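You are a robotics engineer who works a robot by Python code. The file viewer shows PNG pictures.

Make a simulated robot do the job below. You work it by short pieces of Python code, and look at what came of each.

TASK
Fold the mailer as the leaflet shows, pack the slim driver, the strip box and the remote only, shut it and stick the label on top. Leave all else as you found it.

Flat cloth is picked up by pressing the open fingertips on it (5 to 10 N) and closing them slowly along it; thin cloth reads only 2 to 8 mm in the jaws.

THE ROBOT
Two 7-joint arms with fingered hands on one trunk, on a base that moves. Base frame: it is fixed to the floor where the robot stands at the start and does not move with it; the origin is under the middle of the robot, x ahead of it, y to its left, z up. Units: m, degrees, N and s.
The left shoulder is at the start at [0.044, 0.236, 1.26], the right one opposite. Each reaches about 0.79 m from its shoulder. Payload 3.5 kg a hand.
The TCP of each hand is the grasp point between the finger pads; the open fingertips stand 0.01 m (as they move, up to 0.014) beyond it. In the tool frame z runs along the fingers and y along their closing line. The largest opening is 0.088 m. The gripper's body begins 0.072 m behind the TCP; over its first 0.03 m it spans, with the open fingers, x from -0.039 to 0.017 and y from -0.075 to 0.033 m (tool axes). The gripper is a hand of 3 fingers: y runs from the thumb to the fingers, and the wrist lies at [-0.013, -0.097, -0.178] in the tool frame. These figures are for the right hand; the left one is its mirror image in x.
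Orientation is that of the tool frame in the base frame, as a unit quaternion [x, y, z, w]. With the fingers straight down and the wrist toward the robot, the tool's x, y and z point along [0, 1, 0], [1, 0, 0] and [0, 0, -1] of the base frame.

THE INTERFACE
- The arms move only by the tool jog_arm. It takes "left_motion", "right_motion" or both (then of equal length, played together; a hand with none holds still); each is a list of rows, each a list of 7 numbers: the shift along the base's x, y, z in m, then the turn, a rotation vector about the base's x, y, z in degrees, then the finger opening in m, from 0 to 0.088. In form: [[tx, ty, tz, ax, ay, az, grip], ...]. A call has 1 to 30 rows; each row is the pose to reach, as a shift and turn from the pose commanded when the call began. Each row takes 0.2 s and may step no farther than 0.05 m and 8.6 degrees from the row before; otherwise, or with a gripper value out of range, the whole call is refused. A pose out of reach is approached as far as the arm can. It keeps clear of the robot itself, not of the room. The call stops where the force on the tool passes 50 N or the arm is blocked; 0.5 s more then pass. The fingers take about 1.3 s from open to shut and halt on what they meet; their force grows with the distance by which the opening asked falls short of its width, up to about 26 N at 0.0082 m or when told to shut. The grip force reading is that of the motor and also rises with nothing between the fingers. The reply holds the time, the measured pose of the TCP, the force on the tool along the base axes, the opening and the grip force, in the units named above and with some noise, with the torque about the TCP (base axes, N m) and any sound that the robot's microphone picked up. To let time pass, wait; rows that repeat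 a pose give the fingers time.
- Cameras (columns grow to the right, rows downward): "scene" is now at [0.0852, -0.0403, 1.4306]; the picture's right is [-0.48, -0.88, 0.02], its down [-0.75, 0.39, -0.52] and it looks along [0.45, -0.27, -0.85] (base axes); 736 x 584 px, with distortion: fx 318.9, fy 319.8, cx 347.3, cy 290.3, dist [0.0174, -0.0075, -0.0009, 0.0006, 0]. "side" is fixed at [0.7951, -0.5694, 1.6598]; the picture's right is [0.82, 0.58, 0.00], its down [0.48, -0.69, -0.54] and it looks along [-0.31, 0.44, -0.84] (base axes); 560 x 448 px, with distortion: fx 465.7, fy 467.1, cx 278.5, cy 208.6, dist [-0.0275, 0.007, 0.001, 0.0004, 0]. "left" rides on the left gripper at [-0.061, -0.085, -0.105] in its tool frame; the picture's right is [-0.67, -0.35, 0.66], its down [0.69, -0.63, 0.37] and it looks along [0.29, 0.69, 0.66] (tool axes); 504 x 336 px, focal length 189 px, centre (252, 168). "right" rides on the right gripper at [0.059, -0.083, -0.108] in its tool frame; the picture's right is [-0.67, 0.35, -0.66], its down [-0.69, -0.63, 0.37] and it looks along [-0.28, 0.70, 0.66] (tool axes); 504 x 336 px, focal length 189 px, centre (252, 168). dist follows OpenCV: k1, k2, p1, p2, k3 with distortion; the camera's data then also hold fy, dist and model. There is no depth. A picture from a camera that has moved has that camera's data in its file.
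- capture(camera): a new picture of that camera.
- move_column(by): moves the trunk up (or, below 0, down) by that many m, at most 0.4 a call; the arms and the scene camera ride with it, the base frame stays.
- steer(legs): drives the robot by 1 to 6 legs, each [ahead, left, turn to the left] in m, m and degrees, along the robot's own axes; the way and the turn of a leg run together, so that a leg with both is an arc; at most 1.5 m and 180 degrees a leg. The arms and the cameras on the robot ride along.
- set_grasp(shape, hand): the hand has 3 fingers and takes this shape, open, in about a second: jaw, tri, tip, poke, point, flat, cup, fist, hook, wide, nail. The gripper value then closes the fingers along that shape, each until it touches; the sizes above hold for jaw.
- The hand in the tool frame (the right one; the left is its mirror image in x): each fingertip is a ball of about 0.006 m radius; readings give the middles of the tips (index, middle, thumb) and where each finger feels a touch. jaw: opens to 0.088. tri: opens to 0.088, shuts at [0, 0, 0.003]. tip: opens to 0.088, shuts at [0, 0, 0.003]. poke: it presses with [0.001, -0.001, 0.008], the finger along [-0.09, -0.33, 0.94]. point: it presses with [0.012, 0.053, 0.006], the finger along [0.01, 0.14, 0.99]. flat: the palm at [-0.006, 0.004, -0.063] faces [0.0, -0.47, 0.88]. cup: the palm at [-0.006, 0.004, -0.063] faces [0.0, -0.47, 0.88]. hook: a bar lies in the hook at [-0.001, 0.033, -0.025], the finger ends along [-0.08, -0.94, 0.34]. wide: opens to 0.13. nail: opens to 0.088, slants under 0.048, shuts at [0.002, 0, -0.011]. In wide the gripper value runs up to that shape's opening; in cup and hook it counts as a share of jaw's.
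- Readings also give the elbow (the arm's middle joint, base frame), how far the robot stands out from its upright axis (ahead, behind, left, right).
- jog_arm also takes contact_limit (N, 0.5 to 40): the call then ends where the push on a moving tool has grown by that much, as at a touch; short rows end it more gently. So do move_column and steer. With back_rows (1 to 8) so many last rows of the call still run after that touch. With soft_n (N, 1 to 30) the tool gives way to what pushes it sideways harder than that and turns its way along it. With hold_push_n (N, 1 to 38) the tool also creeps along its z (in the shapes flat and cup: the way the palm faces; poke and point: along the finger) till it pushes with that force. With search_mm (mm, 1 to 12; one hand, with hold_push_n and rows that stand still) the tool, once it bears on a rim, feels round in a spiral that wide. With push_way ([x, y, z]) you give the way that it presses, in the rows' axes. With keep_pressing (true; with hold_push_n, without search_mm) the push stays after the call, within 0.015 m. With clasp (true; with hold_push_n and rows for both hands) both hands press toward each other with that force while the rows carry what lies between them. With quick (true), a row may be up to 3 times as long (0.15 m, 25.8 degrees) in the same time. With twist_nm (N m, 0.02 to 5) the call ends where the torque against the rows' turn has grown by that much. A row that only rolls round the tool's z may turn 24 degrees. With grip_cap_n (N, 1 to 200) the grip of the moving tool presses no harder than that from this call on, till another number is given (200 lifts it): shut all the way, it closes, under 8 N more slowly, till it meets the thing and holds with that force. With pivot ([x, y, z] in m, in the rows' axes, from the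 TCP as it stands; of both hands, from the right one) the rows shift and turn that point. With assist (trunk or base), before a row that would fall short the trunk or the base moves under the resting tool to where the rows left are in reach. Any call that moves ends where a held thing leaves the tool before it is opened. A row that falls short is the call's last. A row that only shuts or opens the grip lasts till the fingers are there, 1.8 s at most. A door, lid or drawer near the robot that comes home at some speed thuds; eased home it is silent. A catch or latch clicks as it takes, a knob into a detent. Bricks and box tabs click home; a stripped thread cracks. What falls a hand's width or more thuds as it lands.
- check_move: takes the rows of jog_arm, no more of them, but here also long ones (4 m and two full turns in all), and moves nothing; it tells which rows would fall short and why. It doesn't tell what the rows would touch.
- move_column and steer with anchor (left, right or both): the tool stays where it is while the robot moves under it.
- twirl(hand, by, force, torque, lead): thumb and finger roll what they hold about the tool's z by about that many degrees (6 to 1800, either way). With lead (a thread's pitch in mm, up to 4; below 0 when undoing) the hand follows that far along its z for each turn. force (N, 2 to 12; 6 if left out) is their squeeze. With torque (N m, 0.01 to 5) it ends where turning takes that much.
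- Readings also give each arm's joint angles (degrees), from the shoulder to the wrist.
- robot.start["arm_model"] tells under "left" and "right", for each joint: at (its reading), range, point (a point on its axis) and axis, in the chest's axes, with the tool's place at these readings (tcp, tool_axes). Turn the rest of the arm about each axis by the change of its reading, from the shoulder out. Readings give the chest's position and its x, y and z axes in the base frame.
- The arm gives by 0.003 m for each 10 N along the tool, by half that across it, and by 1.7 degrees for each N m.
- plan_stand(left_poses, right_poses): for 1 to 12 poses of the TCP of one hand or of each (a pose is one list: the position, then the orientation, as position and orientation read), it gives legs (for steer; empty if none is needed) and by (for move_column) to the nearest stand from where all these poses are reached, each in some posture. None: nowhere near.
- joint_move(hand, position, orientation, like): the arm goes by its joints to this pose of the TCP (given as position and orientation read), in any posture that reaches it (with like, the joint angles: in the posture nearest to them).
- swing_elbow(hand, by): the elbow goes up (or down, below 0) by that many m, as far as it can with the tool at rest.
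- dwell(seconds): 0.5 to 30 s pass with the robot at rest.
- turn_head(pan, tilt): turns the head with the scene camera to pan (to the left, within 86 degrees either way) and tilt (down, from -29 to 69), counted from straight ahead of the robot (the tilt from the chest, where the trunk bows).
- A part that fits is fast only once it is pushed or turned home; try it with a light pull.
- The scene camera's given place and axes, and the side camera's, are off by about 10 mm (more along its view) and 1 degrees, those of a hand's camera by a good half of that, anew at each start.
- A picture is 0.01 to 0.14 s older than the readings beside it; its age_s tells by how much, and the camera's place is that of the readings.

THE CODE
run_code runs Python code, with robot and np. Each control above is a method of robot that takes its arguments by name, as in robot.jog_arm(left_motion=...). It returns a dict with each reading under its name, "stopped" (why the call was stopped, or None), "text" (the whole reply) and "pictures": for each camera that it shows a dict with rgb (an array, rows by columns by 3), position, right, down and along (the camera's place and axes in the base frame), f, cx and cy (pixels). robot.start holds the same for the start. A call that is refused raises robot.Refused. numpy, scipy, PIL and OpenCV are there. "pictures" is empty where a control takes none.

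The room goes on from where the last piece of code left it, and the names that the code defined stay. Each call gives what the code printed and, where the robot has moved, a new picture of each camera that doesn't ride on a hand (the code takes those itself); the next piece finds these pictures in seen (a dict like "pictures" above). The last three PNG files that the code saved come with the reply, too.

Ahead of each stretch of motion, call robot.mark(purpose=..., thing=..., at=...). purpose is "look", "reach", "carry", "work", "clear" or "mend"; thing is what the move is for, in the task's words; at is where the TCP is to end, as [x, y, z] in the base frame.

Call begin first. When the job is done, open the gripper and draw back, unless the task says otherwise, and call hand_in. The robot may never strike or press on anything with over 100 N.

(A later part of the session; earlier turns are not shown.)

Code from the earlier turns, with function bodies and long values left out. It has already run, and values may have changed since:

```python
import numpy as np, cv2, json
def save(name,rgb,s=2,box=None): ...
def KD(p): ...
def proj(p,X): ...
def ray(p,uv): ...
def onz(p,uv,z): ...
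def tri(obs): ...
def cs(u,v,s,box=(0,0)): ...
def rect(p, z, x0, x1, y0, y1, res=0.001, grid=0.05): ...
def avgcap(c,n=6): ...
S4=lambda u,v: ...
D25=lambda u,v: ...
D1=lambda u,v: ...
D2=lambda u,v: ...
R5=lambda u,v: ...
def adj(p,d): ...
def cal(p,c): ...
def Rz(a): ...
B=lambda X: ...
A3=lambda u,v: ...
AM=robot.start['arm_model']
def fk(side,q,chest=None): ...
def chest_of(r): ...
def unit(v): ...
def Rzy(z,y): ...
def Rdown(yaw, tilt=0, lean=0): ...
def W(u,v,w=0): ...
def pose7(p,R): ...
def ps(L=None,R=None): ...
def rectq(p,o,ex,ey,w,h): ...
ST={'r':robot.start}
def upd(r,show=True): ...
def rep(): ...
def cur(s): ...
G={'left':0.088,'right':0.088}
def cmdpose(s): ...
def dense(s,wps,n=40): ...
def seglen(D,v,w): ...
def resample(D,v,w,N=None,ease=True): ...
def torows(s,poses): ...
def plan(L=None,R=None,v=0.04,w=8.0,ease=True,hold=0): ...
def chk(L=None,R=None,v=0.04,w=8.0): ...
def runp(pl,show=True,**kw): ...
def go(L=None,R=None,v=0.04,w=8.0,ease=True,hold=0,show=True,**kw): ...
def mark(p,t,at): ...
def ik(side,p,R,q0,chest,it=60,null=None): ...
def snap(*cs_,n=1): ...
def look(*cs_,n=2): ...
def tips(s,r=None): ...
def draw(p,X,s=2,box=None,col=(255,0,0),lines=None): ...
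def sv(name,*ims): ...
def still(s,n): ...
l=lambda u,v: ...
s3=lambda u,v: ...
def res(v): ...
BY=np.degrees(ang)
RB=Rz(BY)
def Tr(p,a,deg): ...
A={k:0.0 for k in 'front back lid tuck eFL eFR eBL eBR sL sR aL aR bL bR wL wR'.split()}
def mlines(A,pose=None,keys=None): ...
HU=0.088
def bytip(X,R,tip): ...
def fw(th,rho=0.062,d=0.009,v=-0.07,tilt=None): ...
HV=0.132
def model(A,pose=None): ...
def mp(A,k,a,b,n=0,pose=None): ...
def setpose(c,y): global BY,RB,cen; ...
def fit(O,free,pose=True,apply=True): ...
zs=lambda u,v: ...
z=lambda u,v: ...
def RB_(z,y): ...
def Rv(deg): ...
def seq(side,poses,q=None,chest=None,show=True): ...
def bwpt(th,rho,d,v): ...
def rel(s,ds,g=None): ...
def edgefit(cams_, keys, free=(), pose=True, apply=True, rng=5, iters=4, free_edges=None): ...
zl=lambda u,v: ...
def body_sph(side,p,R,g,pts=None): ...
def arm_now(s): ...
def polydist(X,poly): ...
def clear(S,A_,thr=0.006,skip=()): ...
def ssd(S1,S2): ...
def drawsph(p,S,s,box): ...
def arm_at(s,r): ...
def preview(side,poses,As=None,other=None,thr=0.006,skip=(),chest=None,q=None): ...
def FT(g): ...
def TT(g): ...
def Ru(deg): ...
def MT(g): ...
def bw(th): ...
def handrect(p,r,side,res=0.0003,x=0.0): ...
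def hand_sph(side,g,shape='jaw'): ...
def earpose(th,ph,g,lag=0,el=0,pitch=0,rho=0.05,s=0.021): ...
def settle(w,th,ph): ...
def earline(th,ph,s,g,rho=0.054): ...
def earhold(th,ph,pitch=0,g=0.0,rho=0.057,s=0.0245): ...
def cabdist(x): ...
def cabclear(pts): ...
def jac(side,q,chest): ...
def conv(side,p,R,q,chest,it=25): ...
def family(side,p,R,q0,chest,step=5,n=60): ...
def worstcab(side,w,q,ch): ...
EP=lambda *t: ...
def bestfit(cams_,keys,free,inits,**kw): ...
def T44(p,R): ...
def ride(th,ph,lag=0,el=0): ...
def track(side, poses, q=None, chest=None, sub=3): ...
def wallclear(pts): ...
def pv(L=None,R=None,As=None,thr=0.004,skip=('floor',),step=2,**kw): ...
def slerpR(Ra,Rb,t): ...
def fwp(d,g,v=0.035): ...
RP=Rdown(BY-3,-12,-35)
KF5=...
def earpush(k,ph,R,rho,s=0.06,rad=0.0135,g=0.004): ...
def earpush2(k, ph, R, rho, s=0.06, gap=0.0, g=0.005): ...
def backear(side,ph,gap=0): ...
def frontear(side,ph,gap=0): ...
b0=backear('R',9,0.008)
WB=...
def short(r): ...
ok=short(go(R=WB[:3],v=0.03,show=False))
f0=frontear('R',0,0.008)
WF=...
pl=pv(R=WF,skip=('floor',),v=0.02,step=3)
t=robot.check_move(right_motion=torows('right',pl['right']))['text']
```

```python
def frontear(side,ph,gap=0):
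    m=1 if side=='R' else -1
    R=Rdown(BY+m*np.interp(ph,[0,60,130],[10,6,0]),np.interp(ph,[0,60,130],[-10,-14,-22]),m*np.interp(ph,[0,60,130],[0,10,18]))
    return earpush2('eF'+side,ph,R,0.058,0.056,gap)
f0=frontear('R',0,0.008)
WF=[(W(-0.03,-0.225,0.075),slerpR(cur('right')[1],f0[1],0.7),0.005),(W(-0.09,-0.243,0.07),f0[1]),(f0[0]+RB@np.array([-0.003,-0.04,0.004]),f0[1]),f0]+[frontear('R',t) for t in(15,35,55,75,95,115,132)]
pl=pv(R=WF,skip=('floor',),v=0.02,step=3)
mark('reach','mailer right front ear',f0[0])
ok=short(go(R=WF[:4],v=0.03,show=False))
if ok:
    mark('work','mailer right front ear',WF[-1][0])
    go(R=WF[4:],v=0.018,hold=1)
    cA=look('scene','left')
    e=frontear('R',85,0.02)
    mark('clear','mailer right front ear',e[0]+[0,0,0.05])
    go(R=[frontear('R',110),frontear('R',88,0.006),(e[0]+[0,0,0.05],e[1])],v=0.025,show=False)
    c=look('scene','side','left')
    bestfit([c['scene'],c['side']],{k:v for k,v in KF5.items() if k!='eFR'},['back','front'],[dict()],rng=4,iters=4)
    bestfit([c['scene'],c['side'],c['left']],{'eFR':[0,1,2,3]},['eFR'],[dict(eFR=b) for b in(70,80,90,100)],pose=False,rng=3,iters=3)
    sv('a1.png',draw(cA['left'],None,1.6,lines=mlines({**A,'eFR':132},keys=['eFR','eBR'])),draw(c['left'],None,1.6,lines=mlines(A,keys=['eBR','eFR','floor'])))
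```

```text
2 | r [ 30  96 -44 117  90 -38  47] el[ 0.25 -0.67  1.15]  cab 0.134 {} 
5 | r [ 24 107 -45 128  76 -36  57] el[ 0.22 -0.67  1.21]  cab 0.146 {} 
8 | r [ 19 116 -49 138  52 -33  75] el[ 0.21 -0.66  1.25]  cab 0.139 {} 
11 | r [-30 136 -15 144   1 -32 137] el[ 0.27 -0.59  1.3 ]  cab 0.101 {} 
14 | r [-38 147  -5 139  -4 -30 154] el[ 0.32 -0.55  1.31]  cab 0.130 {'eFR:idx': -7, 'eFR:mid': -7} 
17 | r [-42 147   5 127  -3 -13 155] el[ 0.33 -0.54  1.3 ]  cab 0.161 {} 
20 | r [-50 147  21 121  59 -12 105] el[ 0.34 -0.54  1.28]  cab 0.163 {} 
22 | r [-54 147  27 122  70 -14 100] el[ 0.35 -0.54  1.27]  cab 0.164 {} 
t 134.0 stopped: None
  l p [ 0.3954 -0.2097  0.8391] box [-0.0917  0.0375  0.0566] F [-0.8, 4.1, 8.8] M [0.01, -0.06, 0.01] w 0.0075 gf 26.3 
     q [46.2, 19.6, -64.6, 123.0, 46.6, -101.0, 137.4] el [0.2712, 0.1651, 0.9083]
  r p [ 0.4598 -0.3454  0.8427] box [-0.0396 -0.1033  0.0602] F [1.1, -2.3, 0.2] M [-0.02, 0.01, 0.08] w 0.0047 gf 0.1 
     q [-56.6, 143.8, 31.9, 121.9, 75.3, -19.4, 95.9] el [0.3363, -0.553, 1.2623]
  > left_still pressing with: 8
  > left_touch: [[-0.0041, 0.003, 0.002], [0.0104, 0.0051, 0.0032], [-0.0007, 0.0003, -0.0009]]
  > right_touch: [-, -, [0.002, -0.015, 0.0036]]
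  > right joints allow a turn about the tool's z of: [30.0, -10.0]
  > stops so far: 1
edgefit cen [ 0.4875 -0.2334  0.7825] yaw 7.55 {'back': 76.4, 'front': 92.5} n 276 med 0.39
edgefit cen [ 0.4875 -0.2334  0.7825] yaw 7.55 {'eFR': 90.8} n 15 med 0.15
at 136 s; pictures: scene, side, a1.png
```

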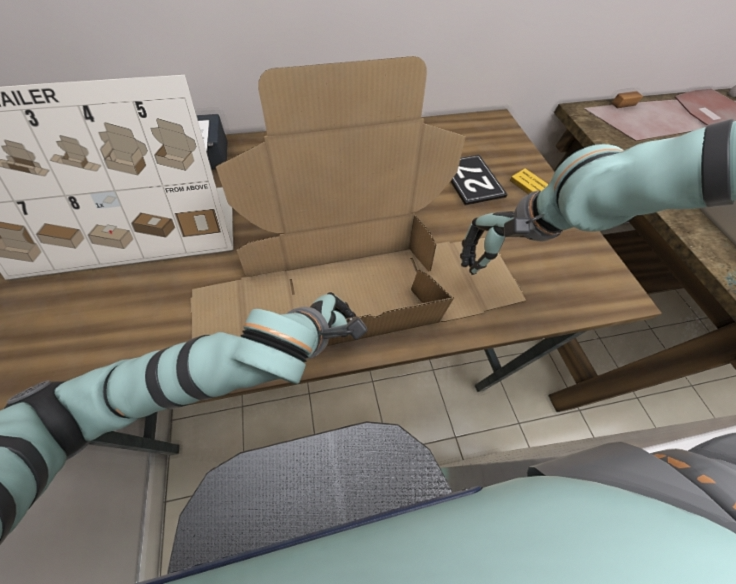

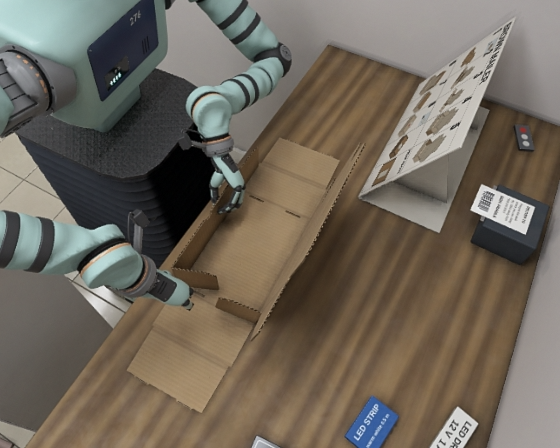

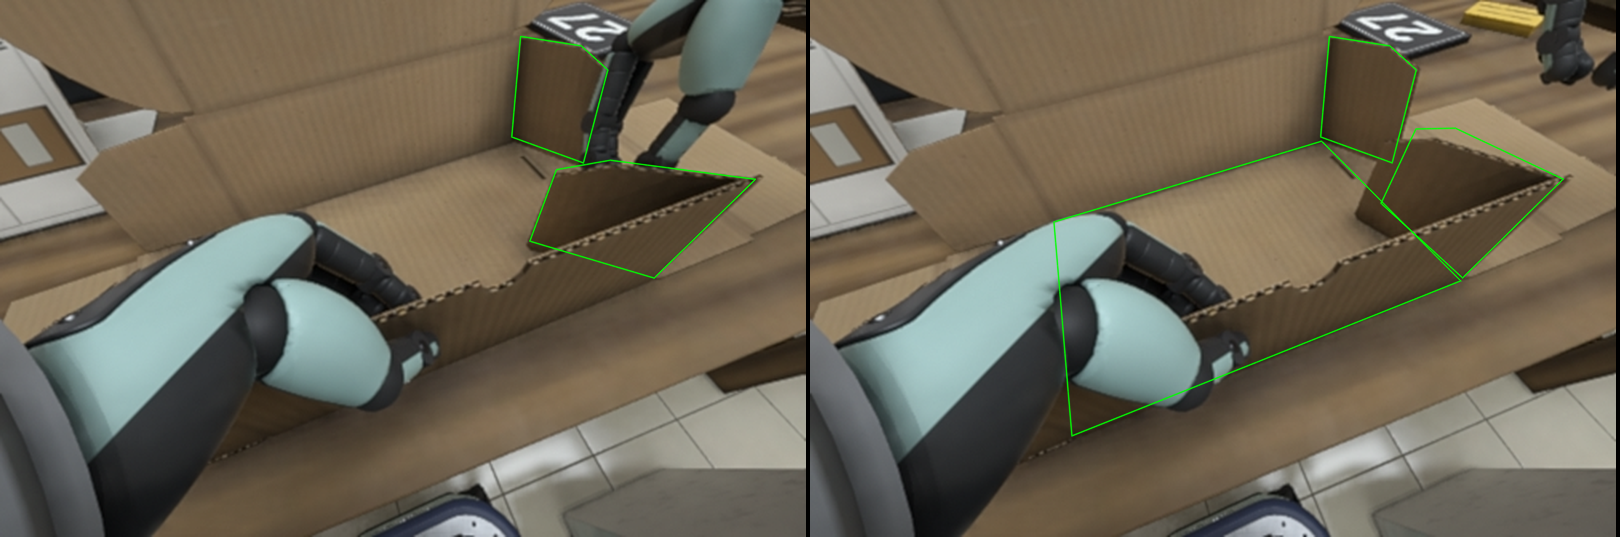

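```python
A['eFR']=103
def chain(al,a,b,d,off):
    # (outward, up) of a point d along the roll flap, off outside its mid-plane
    e=lambda t:np.array([np.cos(np.radians(t)),np.sin(np.radians(t))])
    return np.array([HV,-0.001])+0.087*e(al)+0.008*e(al+a)+d*e(al+a+b)+off*e(al+a+b-90)
def sideR(side,yaw,tilt): m=1 if side=='R' else -1; return Rdown(BY+m*yaw,tilt)
def ow(side,u,q): return W(u,-q[0] if side=='R' else q[0],q[1])
def mir(side,t): return np.array(t)*np.array([1 if side=='R' else -1,1,1])
def thumbpush(side,al,a,b,yaw,tilt,g=0.04,d=0.06,u=-0.045,off=0.008):
    R=sideR(side,yaw,tilt); return (bytip(ow(side,u,chain(al,a,b,d,off)),R,TT(g)),R,g)
RAISE=[(8,4,4,72,38),(18,9,8,72,38),(30,15,14,74,36),(45,19,17,76,31),(60,19,17,80,25),(75,19,17,84,19),(89,20,18,88,13)]
ROLL=[(90,32,28,90,8,0.035),(90,44,34,90,3,0.025),(90,56,34,90,0,0.018)]
R0=sideR('R',72,38)
ent=[(bytip(ow('R',-0.06,(0.30,0.10)),sideR('R',45,15),TT(0.03)),sideR('R',45,15),0.03),(bytip(ow('R',-0.06,(0.335,0.03)),R0,TT(0.04)),R0,0.04),(bytip(ow('R',-0.057,(0.325,0.006)),R0,TT(0.04)),R0,0.04),(bytip(ow('R',-0.055,(0.302,0.006)),R0,TT(0.04)),R0,0.04)]
pl=pv(R=ent+[thumbpush('R',*t) for t in RAISE+ROLL],skip=('floor','sR','aR','bR'),v=0.03,step=3)
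```

```text
2 | r [-37 111  18 123  99 -24  27] el[ 0.22 -0.66  1.23]  cab 0.158 {} 
5 | r [-28  86  18 115 124 -41 -26] el[ 0.14 -0.69  1.13]  cab 0.104 {} 
8 | r [-15  68  16  97 147 -70 -57] el[ 0.13 -0.67  1.04]  cab 0.026 {} 
11 | r [   6   51   19   66  164 -122  -54] el[ 0.19 -0.62  0.95]  cab -0.060 {} 
14 | r [   6   46   19   77  156 -114  -53] el[ 0.19 -0.6   0.93]  cab -0.064 {} 
17 | r [   4   50   20   96  153 -105  -41] el[ 0.18 -0.62  0.95]  cab -0.064 {} 
20 | r [ 11  56  11 112 143 -98 -28] el[ 0.22 -0.62  0.97]  cab -0.037 {} 
23 | r [ 26  56  -9 120 128 -97 -15] el[ 0.28 -0.6   0.98]  cab 0.022 {} 
25 | r [ 29  54 -18 121 118 -99 -10] el[ 0.29 -0.59  0.97]  cab 0.033 {}
at 136 s; pictures: none, as the robot has not moved
```

```python
def FM(g,side='R'): return mir(side,(FT(g)+MT(g))/2)
def fingpush(side,al,a,b,yaw,tilt,g=0.04,d=0.06,u=-0.04,off=0.008):
    R=sideR(side,yaw,tilt); return (bytip(ow(side,u,chain(al,a,b,d,off)),R,FM(g,side)),R,g)
def thumbin(side,al,a,b,yaw,tilt,g,d,u=-0.04,off=0.0075):
    R=sideR(side,yaw,tilt); return (bytip(ow(side,u,chain(al,a,b,d,off)),R,TT(g)),R,g)
RAISE=[(8,4,4,-80,-56),(18,9,8,-80,-55),(30,15,14,-80,-52),(45,19,17,-80,-48),(60,19,17,-78,-42),(75,19,17,-76,-36),(89,20,18,-76,-30)]
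ROLL=[(90,32,28,-76,-22,0.035),(90,44,34,-76,-14,0.025),(90,56,34,-76,-10,0.018)]
SQ=[(90,60,34,-76,-8,0.02,0.07),(90,70,36,-76,-6,0.06,0.062),(90,86,38,-76,-4,0.058,0.055),(90,90,55,-76,-2,0.04,0.048),(90,90,75,-76,0,0.022,0.043),(90,90,90,-76,0,0.008,0.042)]
R0=sideR('R',-80,-56)
ent=[(bytip(ow('R',-0.05,(0.28,0.11)),sideR('R',-40,-40),FM(0.03)),sideR('R',-40,-40),0.03),(bytip(ow('R',-0.055,(0.335,0.035)),R0,FM(0.04)),R0,0.04),(bytip(ow('R',-0.055,(0.325,0.0095)),R0,FM(0.04)),R0,0.04),(bytip(ow('R',-0.055,(0.30,0.0095)),R0,FM(0.04)),R0,0.04)]
ALL=ent+[fingpush('R',*t) for t in RAISE+ROLL]+[thumbin('R',*t) for t in SQ]
pl=pv(R=ALL,skip=('floor','sR','aR','bR'),v=0.03,step=3)
```

```text
2 | r [-35 129  16 117 118 -41  63] el[ 0.27 -0.61  1.28]  cab 0.163 {} 
5 | r [-36 131  13 106 139 -58  67] el[ 0.28 -0.6   1.29]  cab 0.163 {} 
8 | r [-53 131  18  94 156 -56  66] el[ 0.29 -0.61  1.26]  cab 0.167 {} 
11 | r [-66 129  24  89 164 -51  70] el[ 0.29 -0.62  1.24] MISS0.016 cab 0.168 {} 
14 | r [-64 132  27  92 164 -53  77] el[ 0.3  -0.6   1.24]  cab 0.169 {} 
17 | r [-36 131  15 109 150 -55 102] el[ 0.28 -0.6   1.29]  cab 0.163 {} 
20 | r [-27 147  17 121 140 -50 124] el[ 0.29 -0.53  1.34]  cab 0.161 {} 
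23 | r [-63 147  67 123 118 -84 172] el[ 0.36 -0.53  1.26] MISS0.014 cab 0.171 {} 
26 | r [-66 147  61 123 106 -83 172] el[ 0.36 -0.54  1.25] MISS0.050 cab 0.171 {} 
29 | r [-66 147  54 122  99 -79 172] el[ 0.36 -0.54  1.25] MISS0.053 cab 0.171 {} 
32 | r [-66 147  51 123  96 -79 172] el[ 0.36 -0.54  1.25] MISS0.059 cab 0.171 {'eFR:thT': 2} 
33 | r [-66 147  51 123  96 -79 172] el[ 0.36 -0.54  1.25] MISS0.059 cab 0.171 {'eFR:thT': -3, 'eFR:th': 1}
at 136 s; pictures: none, as the robot has not moved
```

```python
ch=chest_of(ST['r'])
def allpost(side,w,ch,seeds=14,seed=0):
    lo,hi=np.array(AM[side]['range']).T; rs=np.random.RandomState(seed); out=[]
    for k in range(seeds):
        q0=lo+(hi-lo)*rs.uniform(0.15,0.85,7); q,pts,ok=conv(side,w[0],w[1],q0,ch,80)
        if not ok: continue
        q=(q+180)%360-180
        if any(np.abs(q-o[0]).max()<15 for o in out): continue
        for f in family(side,w[0],w[1],q,ch,12,28):
            qq=(f[0]+180)%360-180
            if np.all((qq>lo+2)&(qq<hi-2)) and not any(np.abs(qq-o[0]).max()<9 for o in out): out.append((qq,f[1]))
    return out
def showpost(side,w,ch,n=5):
    o=allpost(side,w,ch,8)
    for sg in(-1,1):
        oo=sorted([x for x in o if np.sign(x[0][5])==sg and (side=='left' or cabclear(x[1])>0.02)],key=lambda x:x[1][3][2])
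        print('   q6',sg,[(x[0].round().astype(int).tolist(),round(float(x[1][3][2]),2)) for x in oo[::max(1,len(oo)//3)]])
for nm,w in(('palm-up entry',ent[-1]),('fingers b90',fingpush('R',*ROLL[-1])),('thumb-in squeeze',thumbin('R',*SQ[-1])),('natural entry',thumbpush('R',8,4,4,72,38)),('natural b90',thumbpush('R',90,56,34,85,0,0.02)),('natural squeeze',fingpush('R',90,90,90,85,10,0.01,0.048))):
    print(nm); showpost('right',w,ch)
```

```text
palm-up entry
   q6 -1 [([66, 5, 97, 96, 12, -158, 63], 0.97), ([83, 10, 117, 95, -33, -123, 29], 1.05), ([13, 87, -27, 94, 128, -81, 106], 1.11), ([38, 95, -62, 95, 136, -67, 96], 1.16)]
   q6 1 [([68, 5, 99, 96, 56, 153, 109], 0.98), ([11, 84, -22, 94, -102, 85, -121], 1.09), ([101, 26, 142, 94, 57, 86, 140], 1.16), ([89, 94, -126, 95, -61, 53, -127], 1.2)]
fingers b90
   q6 -1 [([70, 55, -67, 129, 136, -157, -131], 1.08), ([88, 58, -87, 129, 120, -127, -149], 1.16), ([111, 55, -113, 129, 112, -97, -160], 1.24)]
   q6 1 [([81, 58, -79, 129, -158, 136, -66], 1.13), ([100, 57, -101, 129, -137, 111, -47], 1.2), ([121, 50, -125, 128, -118, 84, -33], 1.28), ([137, 34, -145, 127, -99, 55, -24], 1.34)]
thumb-in squeeze
   q6 -1 [([16, -7, -4, 124, 19, -158, 126], 0.84), ([61, 60, -72, 127, 116, -154, -141], 1.06), ([95, 59, -112, 126, 101, -111, -155], 1.18)]
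   q6 1 [([16, -6, -5, 124, 59, 160, 166], 0.84), ([93, 60, -110, 127, -153, 113, -49], 1.17), ([112, 50, -133, 126, -135, 89, -30], 1.24)]
natural entry
   q6 -1 [([16, 81, -42, 75, -161, -85, -99], 1.07), ([38, 87, -77, 76, -143, -86, -111], 1.11), ([50, 87, -96, 76, -135, -88, -116], 1.12), ([62, 86, -114, 75, -126, -91, -120], 1.14)]
   q6 1 [([10, 76, -28, 74, -41, 87, 37], 1.05), ([32, 86, -69, 76, -16, 86, 21], 1.1), ([50, 87, -96, 76, -6, 88, 12], 1.13), ([68, 84, -123, 75, 3, 93, 2], 1.14)]
natural b90
   q6 -1 [([27, 50, -14, 123, 115, -102, -4], 0.96), ([57, 80, -61, 124, 116, -54, -23], 1.13), ([84, 83, -95, 125, 122, -38, -34], 1.19), ([114, 76, -132, 124, 146, -21, -63], 1.26)]
   q6 1 [([30, 60, -22, 123, -118, 88, 119], 1.0), ([59, 81, -63, 124, -91, 53, 128], 1.13), ([123, -19, 144, 123, 65, 123, -28], 1.19), ([117, 75, -135, 124, -39, 20, 102], 1.26)]
natural squeeze
   q6 -1 [([21, 74, -30, 109, 132, -64, -54], 1.05), ([96, -7, 131, 110, 1, -156, -107], 1.09), ([42, 85, -61, 110, 145, -48, -71], 1.12), ([67, 88, -93, 111, 159, -39, -87], 1.16)]
   q6 1 [([20, 74, -29, 109, -83, 64, 92], 1.05), ([41, 85, -60, 110, -61, 48, 85], 1.11), ([66, 88, -92, 111, -42, 39, 73], 1.16), ([99, 81, -135, 110, -6, 35, 45], 1.21)]
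at 136 s; pictures: none, as the robot has not moved
```

```python
def jpath(side,q0,q1,g,ch,n=10,skip=('floor',)):
    oth=arm_now('left' if side=='right' else 'right')
    for t in np.linspace(0,1,n+1):
        q=np.array(q0)*(1-t)+np.array(q1)*t; p,R,pts,_=fk(side,q,ch); S=body_sph(side,p,R,g,pts)
        print('%.1f'%t,B(p).round(3),'elz %.2f'%pts[3][2],'cab %.2f'%cabclear(pts) if side=='right' else '',clear(S,A,0.02,skip),ssd(S,oth)[2])
RAISE=[(8,4,4,72,38),(18,9,8,72,38),(30,15,14,74,36),(45,19,17,76,31),(60,19,17,80,25),(75,19,17,84,19),(89,20,18,86,13)]
ROLL=[(90,32,28,86,8,0.035),(90,44,34,86,3,0.025),(90,56,34,86,0,0.018)]
R0=sideR('R',72,38)
preR=(bytip(ow('R',-0.06,(0.34,0.10)),sideR('R',60,25),TT(0.005)),sideR('R',60,25),0.005)
q1,pts,ok=conv('right',preR[0],preR[1],[32,90,-62,95,-30,70,40],ch,80); print(ok,q1.round(),pts[3])
print(ST['r']['right_joint angles'])
jpath('right',ST['r']['right_joint angles'],q1,0.005,ch)
```

```text
True [ 21. 106. -59.  88.  -8.  72.  33.] [ 0.216  -0.6695  1.1979]
[-38.4, 129.1, 19.9, 124.4, 95.8, -26.9, 63.3]
0.0 [-0.043 -0.171  0.112] elz 1.28 cab 0.16 {} 167
0.1 [-0.006 -0.204  0.126] elz 1.28 cab 0.16 {} 202
0.2 [ 0.021 -0.235  0.141] elz 1.28 cab 0.16 {} 235
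0.3 [ 0.037 -0.263  0.154] elz 1.27 cab 0.16 {} 237
0.4 [ 0.044 -0.286  0.164] elz 1.27 cab 0.16 {} 236
0.5 [ 0.042 -0.305  0.168] elz 1.26 cab 0.16 {} 234
0.6 [ 0.033 -0.317  0.165] elz 1.25 cab 0.16 {} 232
0.7 [ 0.018 -0.326  0.156] elz 1.23 cab 0.15 {} 231
0.8 [-0.002 -0.33   0.142] elz 1.22 cab 0.15 {} 229
0.9 [-0.027 -0.332  0.125] elz 1.21 cab 0.15 {} 228
1.0 [-0.056 -0.334  0.107] elz 1.20 cab 0.14 {} 226
at 136 s; pictures: none, as the robot has not moved
```

```python
mark('reach','mailer right side wall',preR[0])
r=upd(robot.joint_move(hand='right',position=[float(x) for x in preR[0]],orientation=pose7(preR[0],preR[1])[3:],like=[float(x) for x in q1]))
pL,RL=cur('left'); holdL=(pL.copy(),RL.copy())
ent=[(bytip(ow('R',-0.06,(0.337,0.04)),R0,TT(0.035)),R0,0.035),(bytip(ow('R',-0.058,(0.33,0.012)),R0,TT(0.04)),R0,0.04)]
Lup=[(pL+RB@np.array([-0.002,0,0.004]),RL,0.0),(pL+RB@np.array([0.003,0,0.023]),RL,0.0)]
pl=pv(L=Lup,R=ent,skip=('floor','front'),v=0.016,step=4)
mark('work','mailer (tip up for the side wall)',Lup[-1][0])
runp(pl)
c=look('right','side','scene')
print(B(tips('right')))
sv('a1.png',draw(c['right'],tips('right'),2,lines=mlines(A,keys=['bR','sR'])),draw(c['side'],tips('right'),3,(90,230,290,448),lines=mlines(A,keys=['bR','sR'])))
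```

```text
t 138.2 stopped: None
  l p [ 0.3954 -0.2106  0.8387] box [-0.0883  0.0347  0.0562] F [1.5, -0.6, 8.1] M [0.05, -0.15, 0.01] w 0.0075 gf 25.8 
     q [46.2, 19.7, -64.6, 122.9, 46.4, -100.5, 137.2] el [0.27, 0.1643, 0.9096]
  r p [ 0.4744 -0.5732  0.8899] box [-0.0577 -0.3351  0.1074] F [0.4, -0.6, 0.4] M [-0.01, 0.04, 0.02] w 0.0053 gf 0.1 
     q [15.3, 107.1, -53.0, 88.9, -7.0, 71.8, 33.0] el [0.2114, -0.6716, 1.2009]
  > left_still pressing with: 8
  > left_touch: [[-0.0047, 0.0034, 0.0017], [0.0109, 0.0044, 0.0042], [-0.0007, -0.0002, -0.0012]]
  > stops so far: 1
3 | l [  47   19  -63  124   49 -103  138] el[0.28 0.16 0.91]  wall 0.20 {} | r [ 20  89 -53  70 -25  95  22] el[ 0.24 -0.67  1.11]  cab 0.088 {} 
6 | l [  48   19  -62  124   51 -105  139] el[0.28 0.16 0.91]  wall 0.20 {} | r [ 22  82 -54  65 -28  97  20] el[ 0.25 -0.66  1.08]  cab 0.069 {} 
t 140.0 stopped: None
  l p [ 0.3976 -0.2116  0.8615] box [-0.0863  0.0335  0.079 ] F [-0.3, 0.4, 0.4] M [0.0, -0.01, 0.07] w 0.0058 gf 26.1 
     q [48.0, 18.7, -62.1, 124.6, 51.4, -105.6, 139.1] el [0.28, 0.1571, 0.9161]
  r p [ 0.4783 -0.5476  0.811 ] box [-0.0504 -0.3102  0.0285] F [-0.8, 0.1, -0.4] M [0.0, 0.01, -0.01] w 0.0374 gf 0.1 
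     q [24.0, 83.4, -58.1, 65.9, -26.2, 95.9, 19.6] el [0.2467, -0.6644, 1.0811]
  > left_touch: [[-0.0048, 0.0037, 0.0024], [0.0092, 0.0043, 0.0032], [-0.0014, 0.0009, -0.0002]]
  > left joints allow a turn about the tool's z of: [310.0, -30.0]
  > right joints allow a turn about the tool's z of: [100.0, -230.0]
  > stops so far: 1
[[-0.0483 -0.2876  0.0418]
 [-0.0344 -0.2926  0.0412]
 [-0.0562 -0.3283  0.0101]]
at 140 s; pictures: scene, side, a1.png
```

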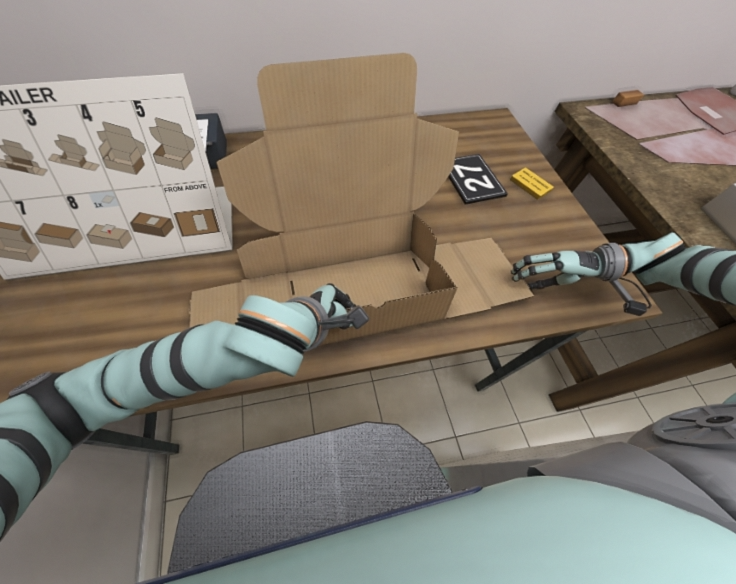

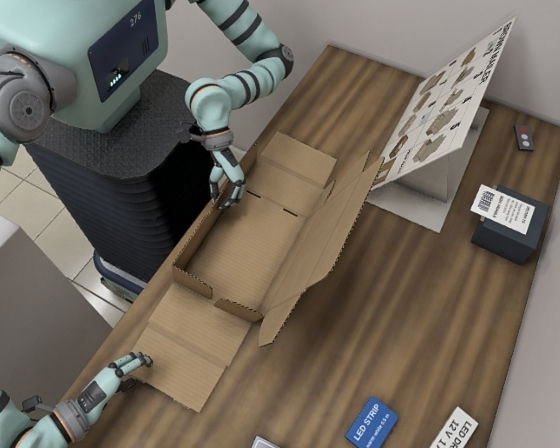

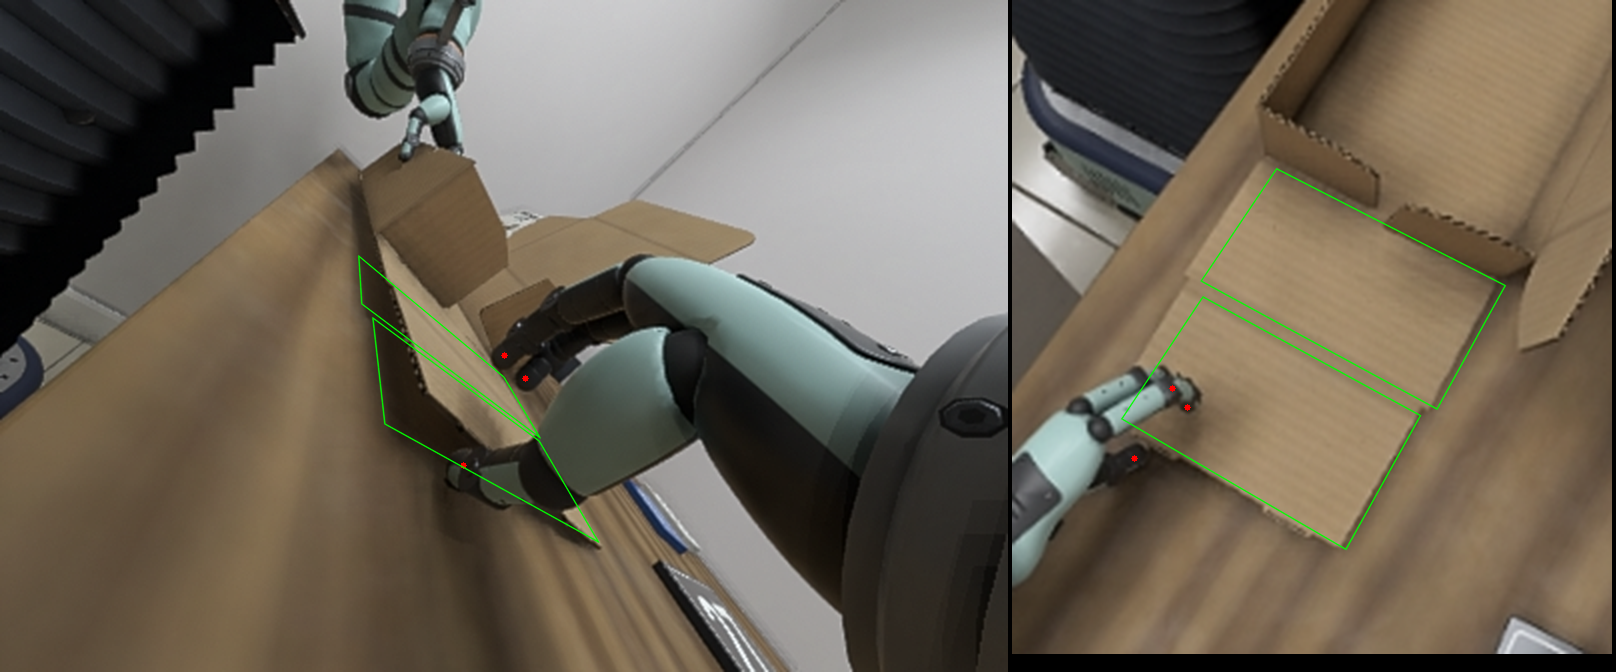

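```python
import inspect, types
names=[k for k,v in globals().items() if isinstance(v,types.FunctionType) and not k.startswith('_')]
import dis
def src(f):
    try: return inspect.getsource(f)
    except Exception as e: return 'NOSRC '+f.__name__
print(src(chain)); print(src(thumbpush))
c=look('scene','side','left','right')
for k in c: print(k, c[k]['rgb'].shape)
rep()
```

```text
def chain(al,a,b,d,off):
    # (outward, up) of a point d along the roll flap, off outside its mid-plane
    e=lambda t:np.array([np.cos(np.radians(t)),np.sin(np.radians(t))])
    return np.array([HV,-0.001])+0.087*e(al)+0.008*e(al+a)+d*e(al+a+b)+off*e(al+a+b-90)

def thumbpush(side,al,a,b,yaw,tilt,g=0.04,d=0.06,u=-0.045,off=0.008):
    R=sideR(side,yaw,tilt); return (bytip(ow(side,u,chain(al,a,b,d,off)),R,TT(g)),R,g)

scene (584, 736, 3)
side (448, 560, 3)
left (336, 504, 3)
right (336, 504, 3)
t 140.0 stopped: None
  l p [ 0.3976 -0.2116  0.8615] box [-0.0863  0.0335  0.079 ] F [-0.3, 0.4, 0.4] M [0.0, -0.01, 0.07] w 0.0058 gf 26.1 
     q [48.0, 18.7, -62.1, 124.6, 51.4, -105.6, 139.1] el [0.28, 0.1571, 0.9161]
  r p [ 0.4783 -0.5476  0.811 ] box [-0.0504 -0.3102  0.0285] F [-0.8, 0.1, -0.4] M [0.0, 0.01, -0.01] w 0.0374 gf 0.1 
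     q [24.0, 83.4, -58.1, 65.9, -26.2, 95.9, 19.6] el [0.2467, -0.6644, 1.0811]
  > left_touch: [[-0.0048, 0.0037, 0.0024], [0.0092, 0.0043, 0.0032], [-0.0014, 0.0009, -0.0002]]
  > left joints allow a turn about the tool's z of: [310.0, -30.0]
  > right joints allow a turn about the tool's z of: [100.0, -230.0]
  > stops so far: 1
at 140 s; pictures: none, as the robot has not moved
```

```python
save('a.png',c['scene']['rgb'],2); save('b.png',c['side']['rgb'],2); save('c.png',c['right']['rgb'],2)
```

```text
at 140 s; pictures: a.png, b.png, c.png
```

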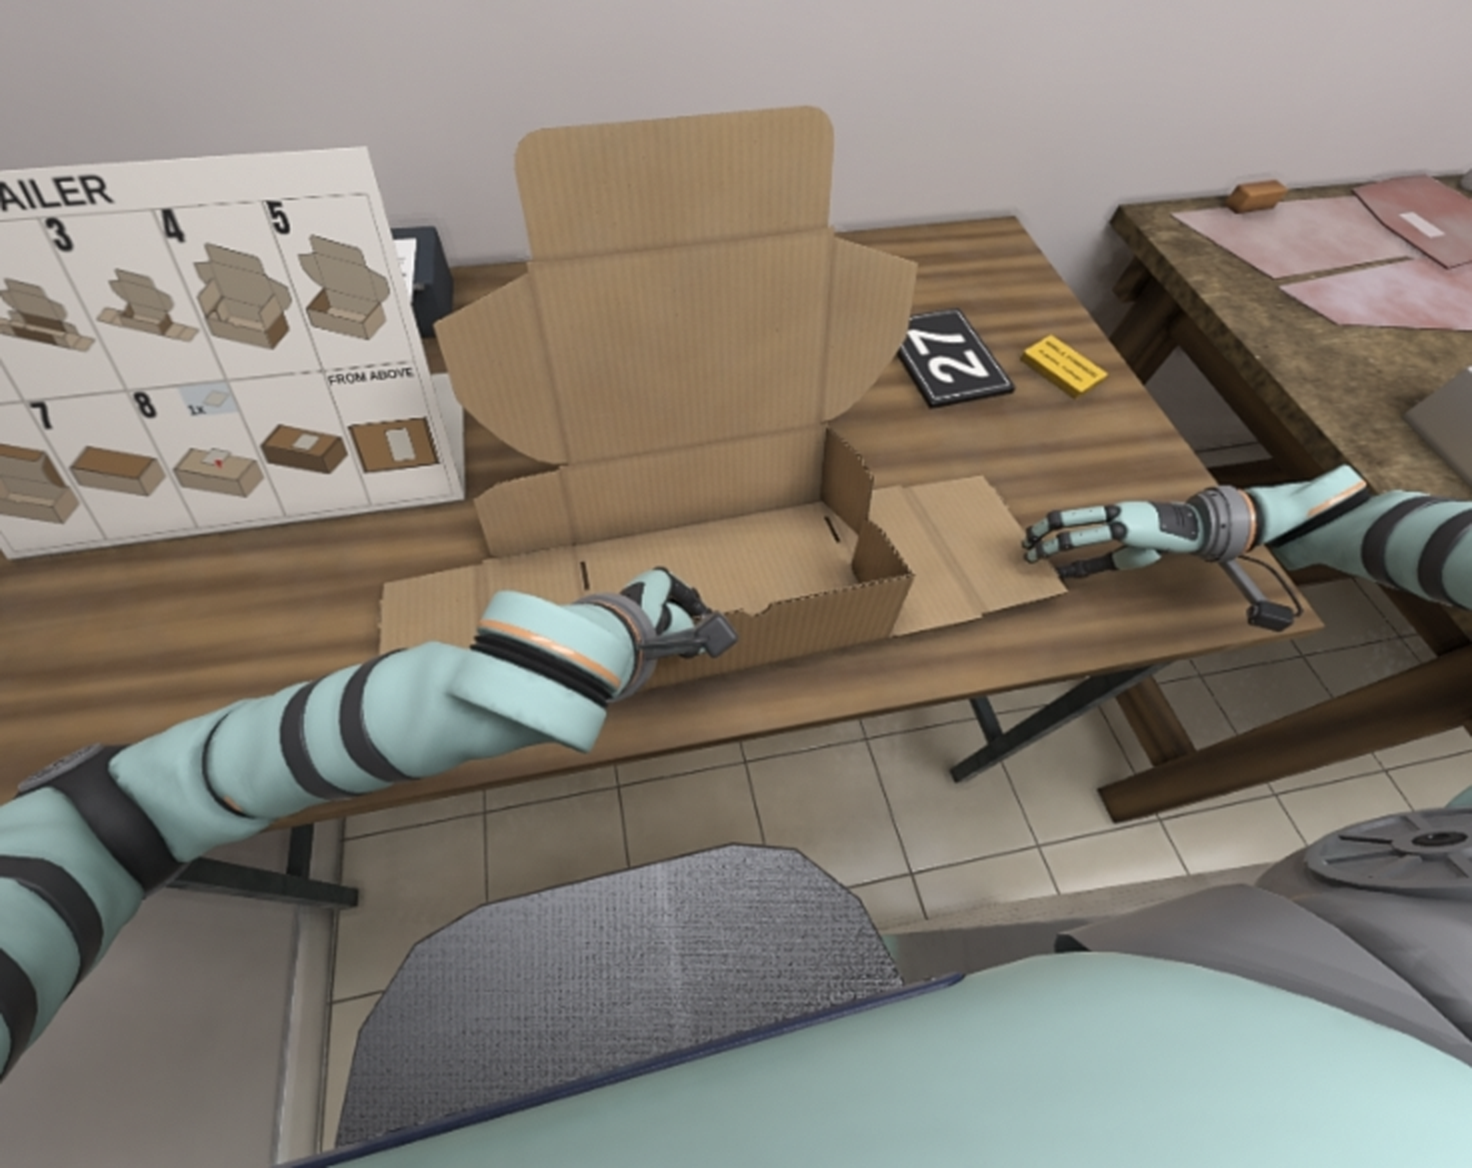

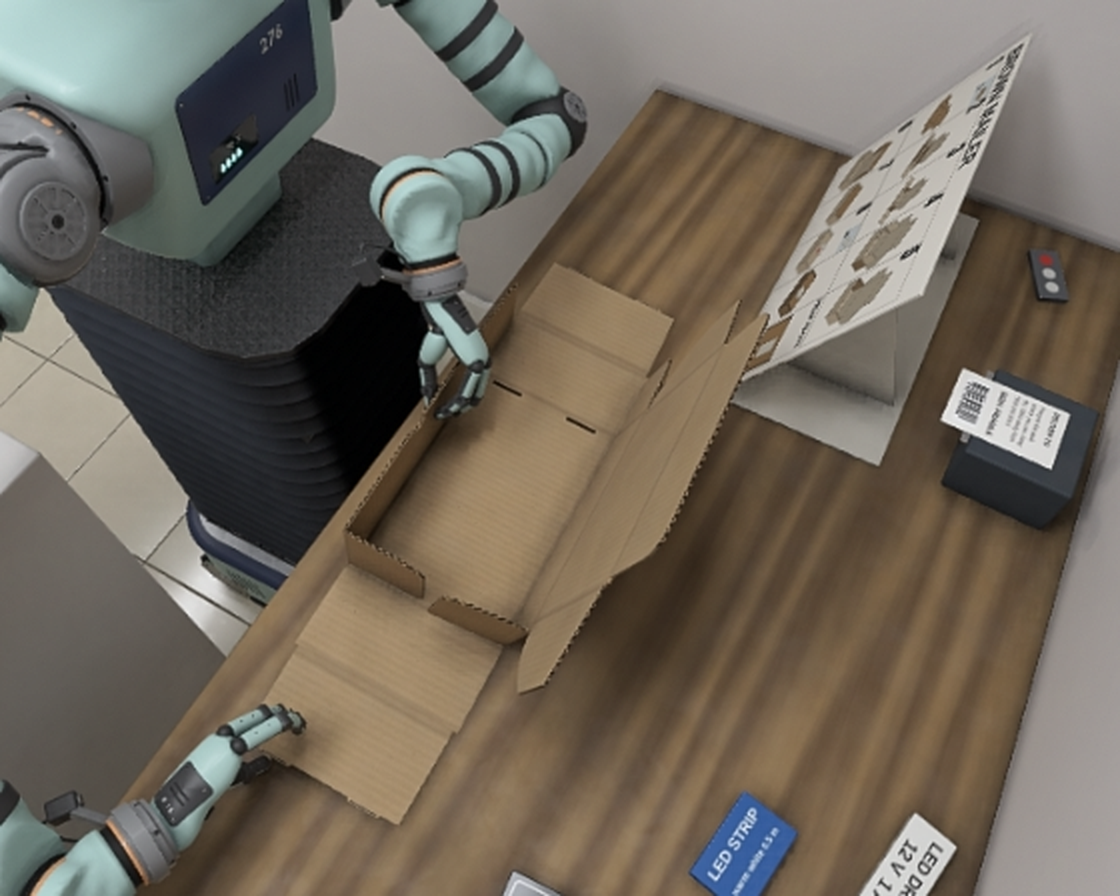

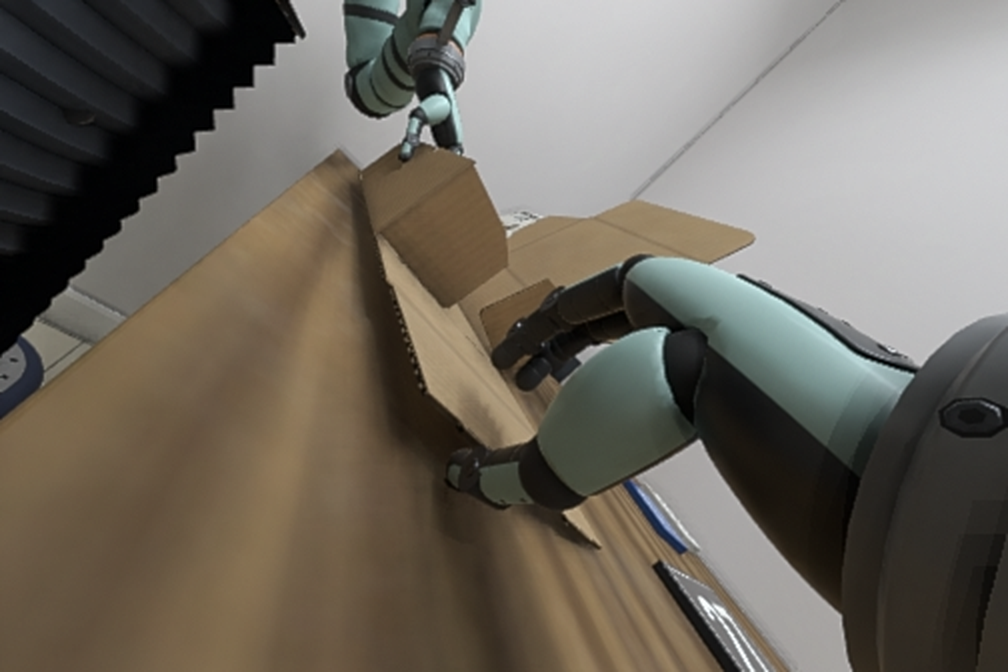

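```python
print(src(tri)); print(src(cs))
sv('a.png',draw(c['right'],tips('right'),5,(190,170,330,300)),draw(c['scene'],tips('right'),6,(470,230,580,330)))
```

```text
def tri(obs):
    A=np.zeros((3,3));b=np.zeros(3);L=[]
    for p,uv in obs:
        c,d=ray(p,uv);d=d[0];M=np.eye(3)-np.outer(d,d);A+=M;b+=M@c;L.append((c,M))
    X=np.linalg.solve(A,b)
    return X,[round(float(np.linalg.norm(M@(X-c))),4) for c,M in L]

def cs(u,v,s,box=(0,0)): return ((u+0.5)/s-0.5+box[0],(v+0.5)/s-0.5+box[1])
at 140 s; pictures: a.png
```

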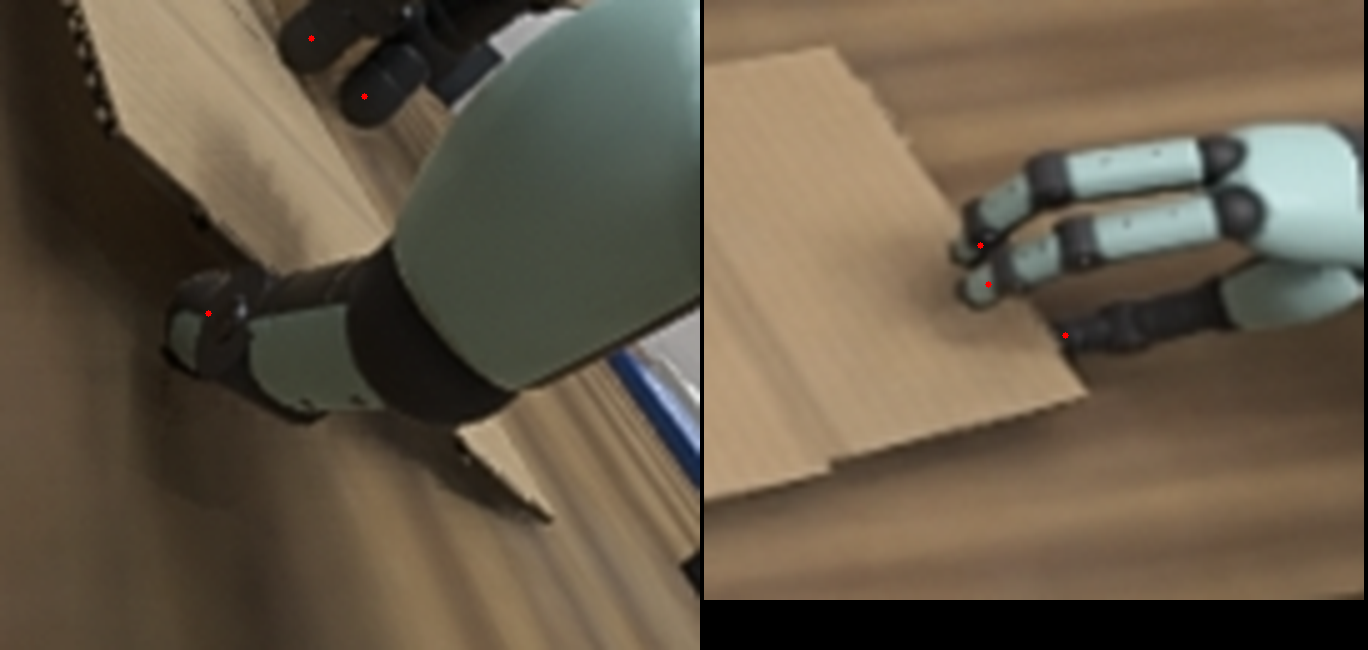

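```python
bR=(190,170);bS=(470,230)
for a,b in[((122,133),(1088-704,394)),((553,520),(833-704,47))]:
    X,e=tri([(c['right'],cs(*a,5,bR)),(c['scene'],cs(*b,6,bS))]); print(B(X),e)
print(B(tips('right')))
print(holdL, RP)
```

```text
[-0.081  -0.3171  0.0198] [0.0008, 0.0008]
[ 0.0787 -0.3163 -0.0007] [0.001, 0.001]
[[-0.0483 -0.2876  0.0418]
 [-0.0344 -0.2926  0.0412]
 [-0.0562 -0.3283  0.0101]]
(array([ 0.3954, -0.2106,  0.8387]), array([[-0.2448,  0.9666, -0.0763],
       [ 0.7877,  0.1524, -0.5969],
       [-0.5653, -0.2062, -0.7987]])) [[-0.2621  0.9628 -0.0663]
 [ 0.7852  0.1728 -0.5946]
 [-0.561  -0.2079 -0.8013]]
at 140 s; pictures: none, as the robot has not moved
```

```python
def edgelift(side,al,do=0.0,dw=0.0,yaw=72,tilt=38,g=0.04,u=-0.055):
    R=sideR(side,yaw,tilt); q=chain(al,0.6*al,0.6*al,0.0855,0.001)+np.array([-0.003+do,-0.0135+dw])
    return (bytip(ow(side,u,q),R,TT(g)),R,g)
def tipat(side,o,w,yaw=72,tilt=38,g=0.04,u=-0.056):
    R=sideR(side,yaw,tilt); return (bytip(ow(side,u,(o,w)),R,TT(g)),R,g)
R1=[tipat('R',0.326,0.006),tipat('R',0.316,0.006),edgelift('R',8,0.005),edgelift('R',13,0.004)]
for w in R1: print(B(w[0]+w[1]@TT(w[2])))
pl0,Rl0=cur('left')
Ld=(holdL[0]+RB@np.array([-0.002,0,-0.0015]),holdL[1],0.0)
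print(G)
R2=[edgelift('R',18,0.003),thumbpush('R',26,15,15,74,36,d=0.072,u=-0.053),thumbpush('R',36,18,17,75,34,d=0.069,u=-0.05),thumbpush('R',47,19,17,77,30,d=0.066,u=-0.048),thumbpush('R',60,19,17,80,25,d=0.063),thumbpush('R',75,19,17,84,19),thumbpush('R',89,20,18,86,13)]
for w in R2: print(B(w[0]+w[1]@TT(w[2])))
_=pv(R=R1+R2,skip=('floor','sR','aR','bR'),v=0.025)
```

```text
[-0.056 -0.326  0.006]
[-0.056 -0.316  0.006]
[-0.055  -0.3098  0.0243]
[-0.055  -0.3008  0.048 ]
{'left': np.float64(0.0), 'right': np.float64(0.04)}
[-0.055  -0.2883  0.07  ]
[-0.053  -0.2631  0.0976]
[-0.05   -0.2371  0.1192]
[-0.048  -0.2106  0.1345]
[-0.045  -0.1784  0.1457]
[-0.045  -0.1399  0.1499]
[-0.045  -0.1012  0.1463]
1 | r [ 23  86 -57  73 -23  91  22] el[ 0.24 -0.67  1.1 ]  cab 0.083 {} 
3 | r [ 22  94 -55  84 -17  84  26] el[ 0.24 -0.67  1.13]  cab 0.107 {} 
5 | r [ 25  99 -54  94 -15  76  33] el[ 0.23 -0.67  1.17]  cab 0.135 {} 
7 | r [ 29 103 -52 104 -16  67  44] el[ 0.23 -0.67  1.19]  cab 0.144 {} 
9 | r [ 36 102 -51 112 -27  58  62] el[ 0.24 -0.67  1.19]  cab 0.145 {} 
11 | r [ 46  97 -53 119 -45  53  83] el[ 0.26 -0.66  1.18]  cab 0.144 {} 
13 | r [ 54  92 -56 122 -59  50 100] el[ 0.29 -0.65  1.16]  cab 0.143 {}
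at 140 s; pictures: none, as the robot has not moved
```

```python
def lerp(a,b,t): return (a[0]+(b[0]-a[0])*t,slerpR(a[1],b[1],t),a[2]+(b[2]-a[2])*t)
L0=(pl0,Rl0,0.0)
Rrows=[tipat('R',0.327,0.0065),tipat('R',0.321,0.006),tipat('R',0.316,0.0062),edgelift('R',5.5,0.005),edgelift('R',8,0.005),edgelift('R',10.5,0.0045),edgelift('R',13,0.004),edgelift('R',14,0.004)]
Lrows=[L0]*3+[lerp(L0,Ld,t) for t in(0.1,0.35,0.65,0.9,1.0)]
mark('work','right side wall of the mailer',Rrows[-1][0])
r=runp({'left':Lrows,'right':Rrows}); short(r)
c=look('scene','side','right')
A.update(sR=14,aR=8.4,bR=8.4)
sv('a.png',draw(c['right'],tips('right'),2,None,lines=mlines(A)),draw(c['scene'],tips('right'),3,(330,180,600,350),lines=mlines(A)))
```

```text
t 142.1 stopped: None
  l p [ 0.3939 -0.2104  0.8386] box [-0.0898  0.0351  0.0561] F [0.6, 0.3, 6.8] M [-0.04, -0.13, 0.01] w 0.0048 gf 25.8 
     q [45.6, 19.7, -64.5, 123.3, 46.3, -100.9, 137.0] el [0.2689, 0.1642, 0.9085]
  r p [ 0.4757 -0.5173  0.8529] box [-0.049  -0.2799  0.0704] F [-0.6, -0.4, -1.3] M [0.03, 0.02, -0.02] w 0.0398 gf 0.1 
     q [22.3, 91.8, -55.4, 80.9, -18.8, 85.7, 25.4] el [0.2365, -0.672, 1.1255]
  > left_touch: [[-0.0063, 0.003, 0.0025], [0.0078, 0.005, 0.0027], [-0.0028, 0.0005, 0.0006]]
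  > right_touch: [-, -, [0.002, -0.0252, -0.0092]]
  > left joints allow a turn about the tool's z of: [340.0, -40.0]
  > right joints allow a turn about the tool's z of: [90.0, -240.0]
  > stops so far: 1
at 142 s; pictures: scene, side, a.png
```

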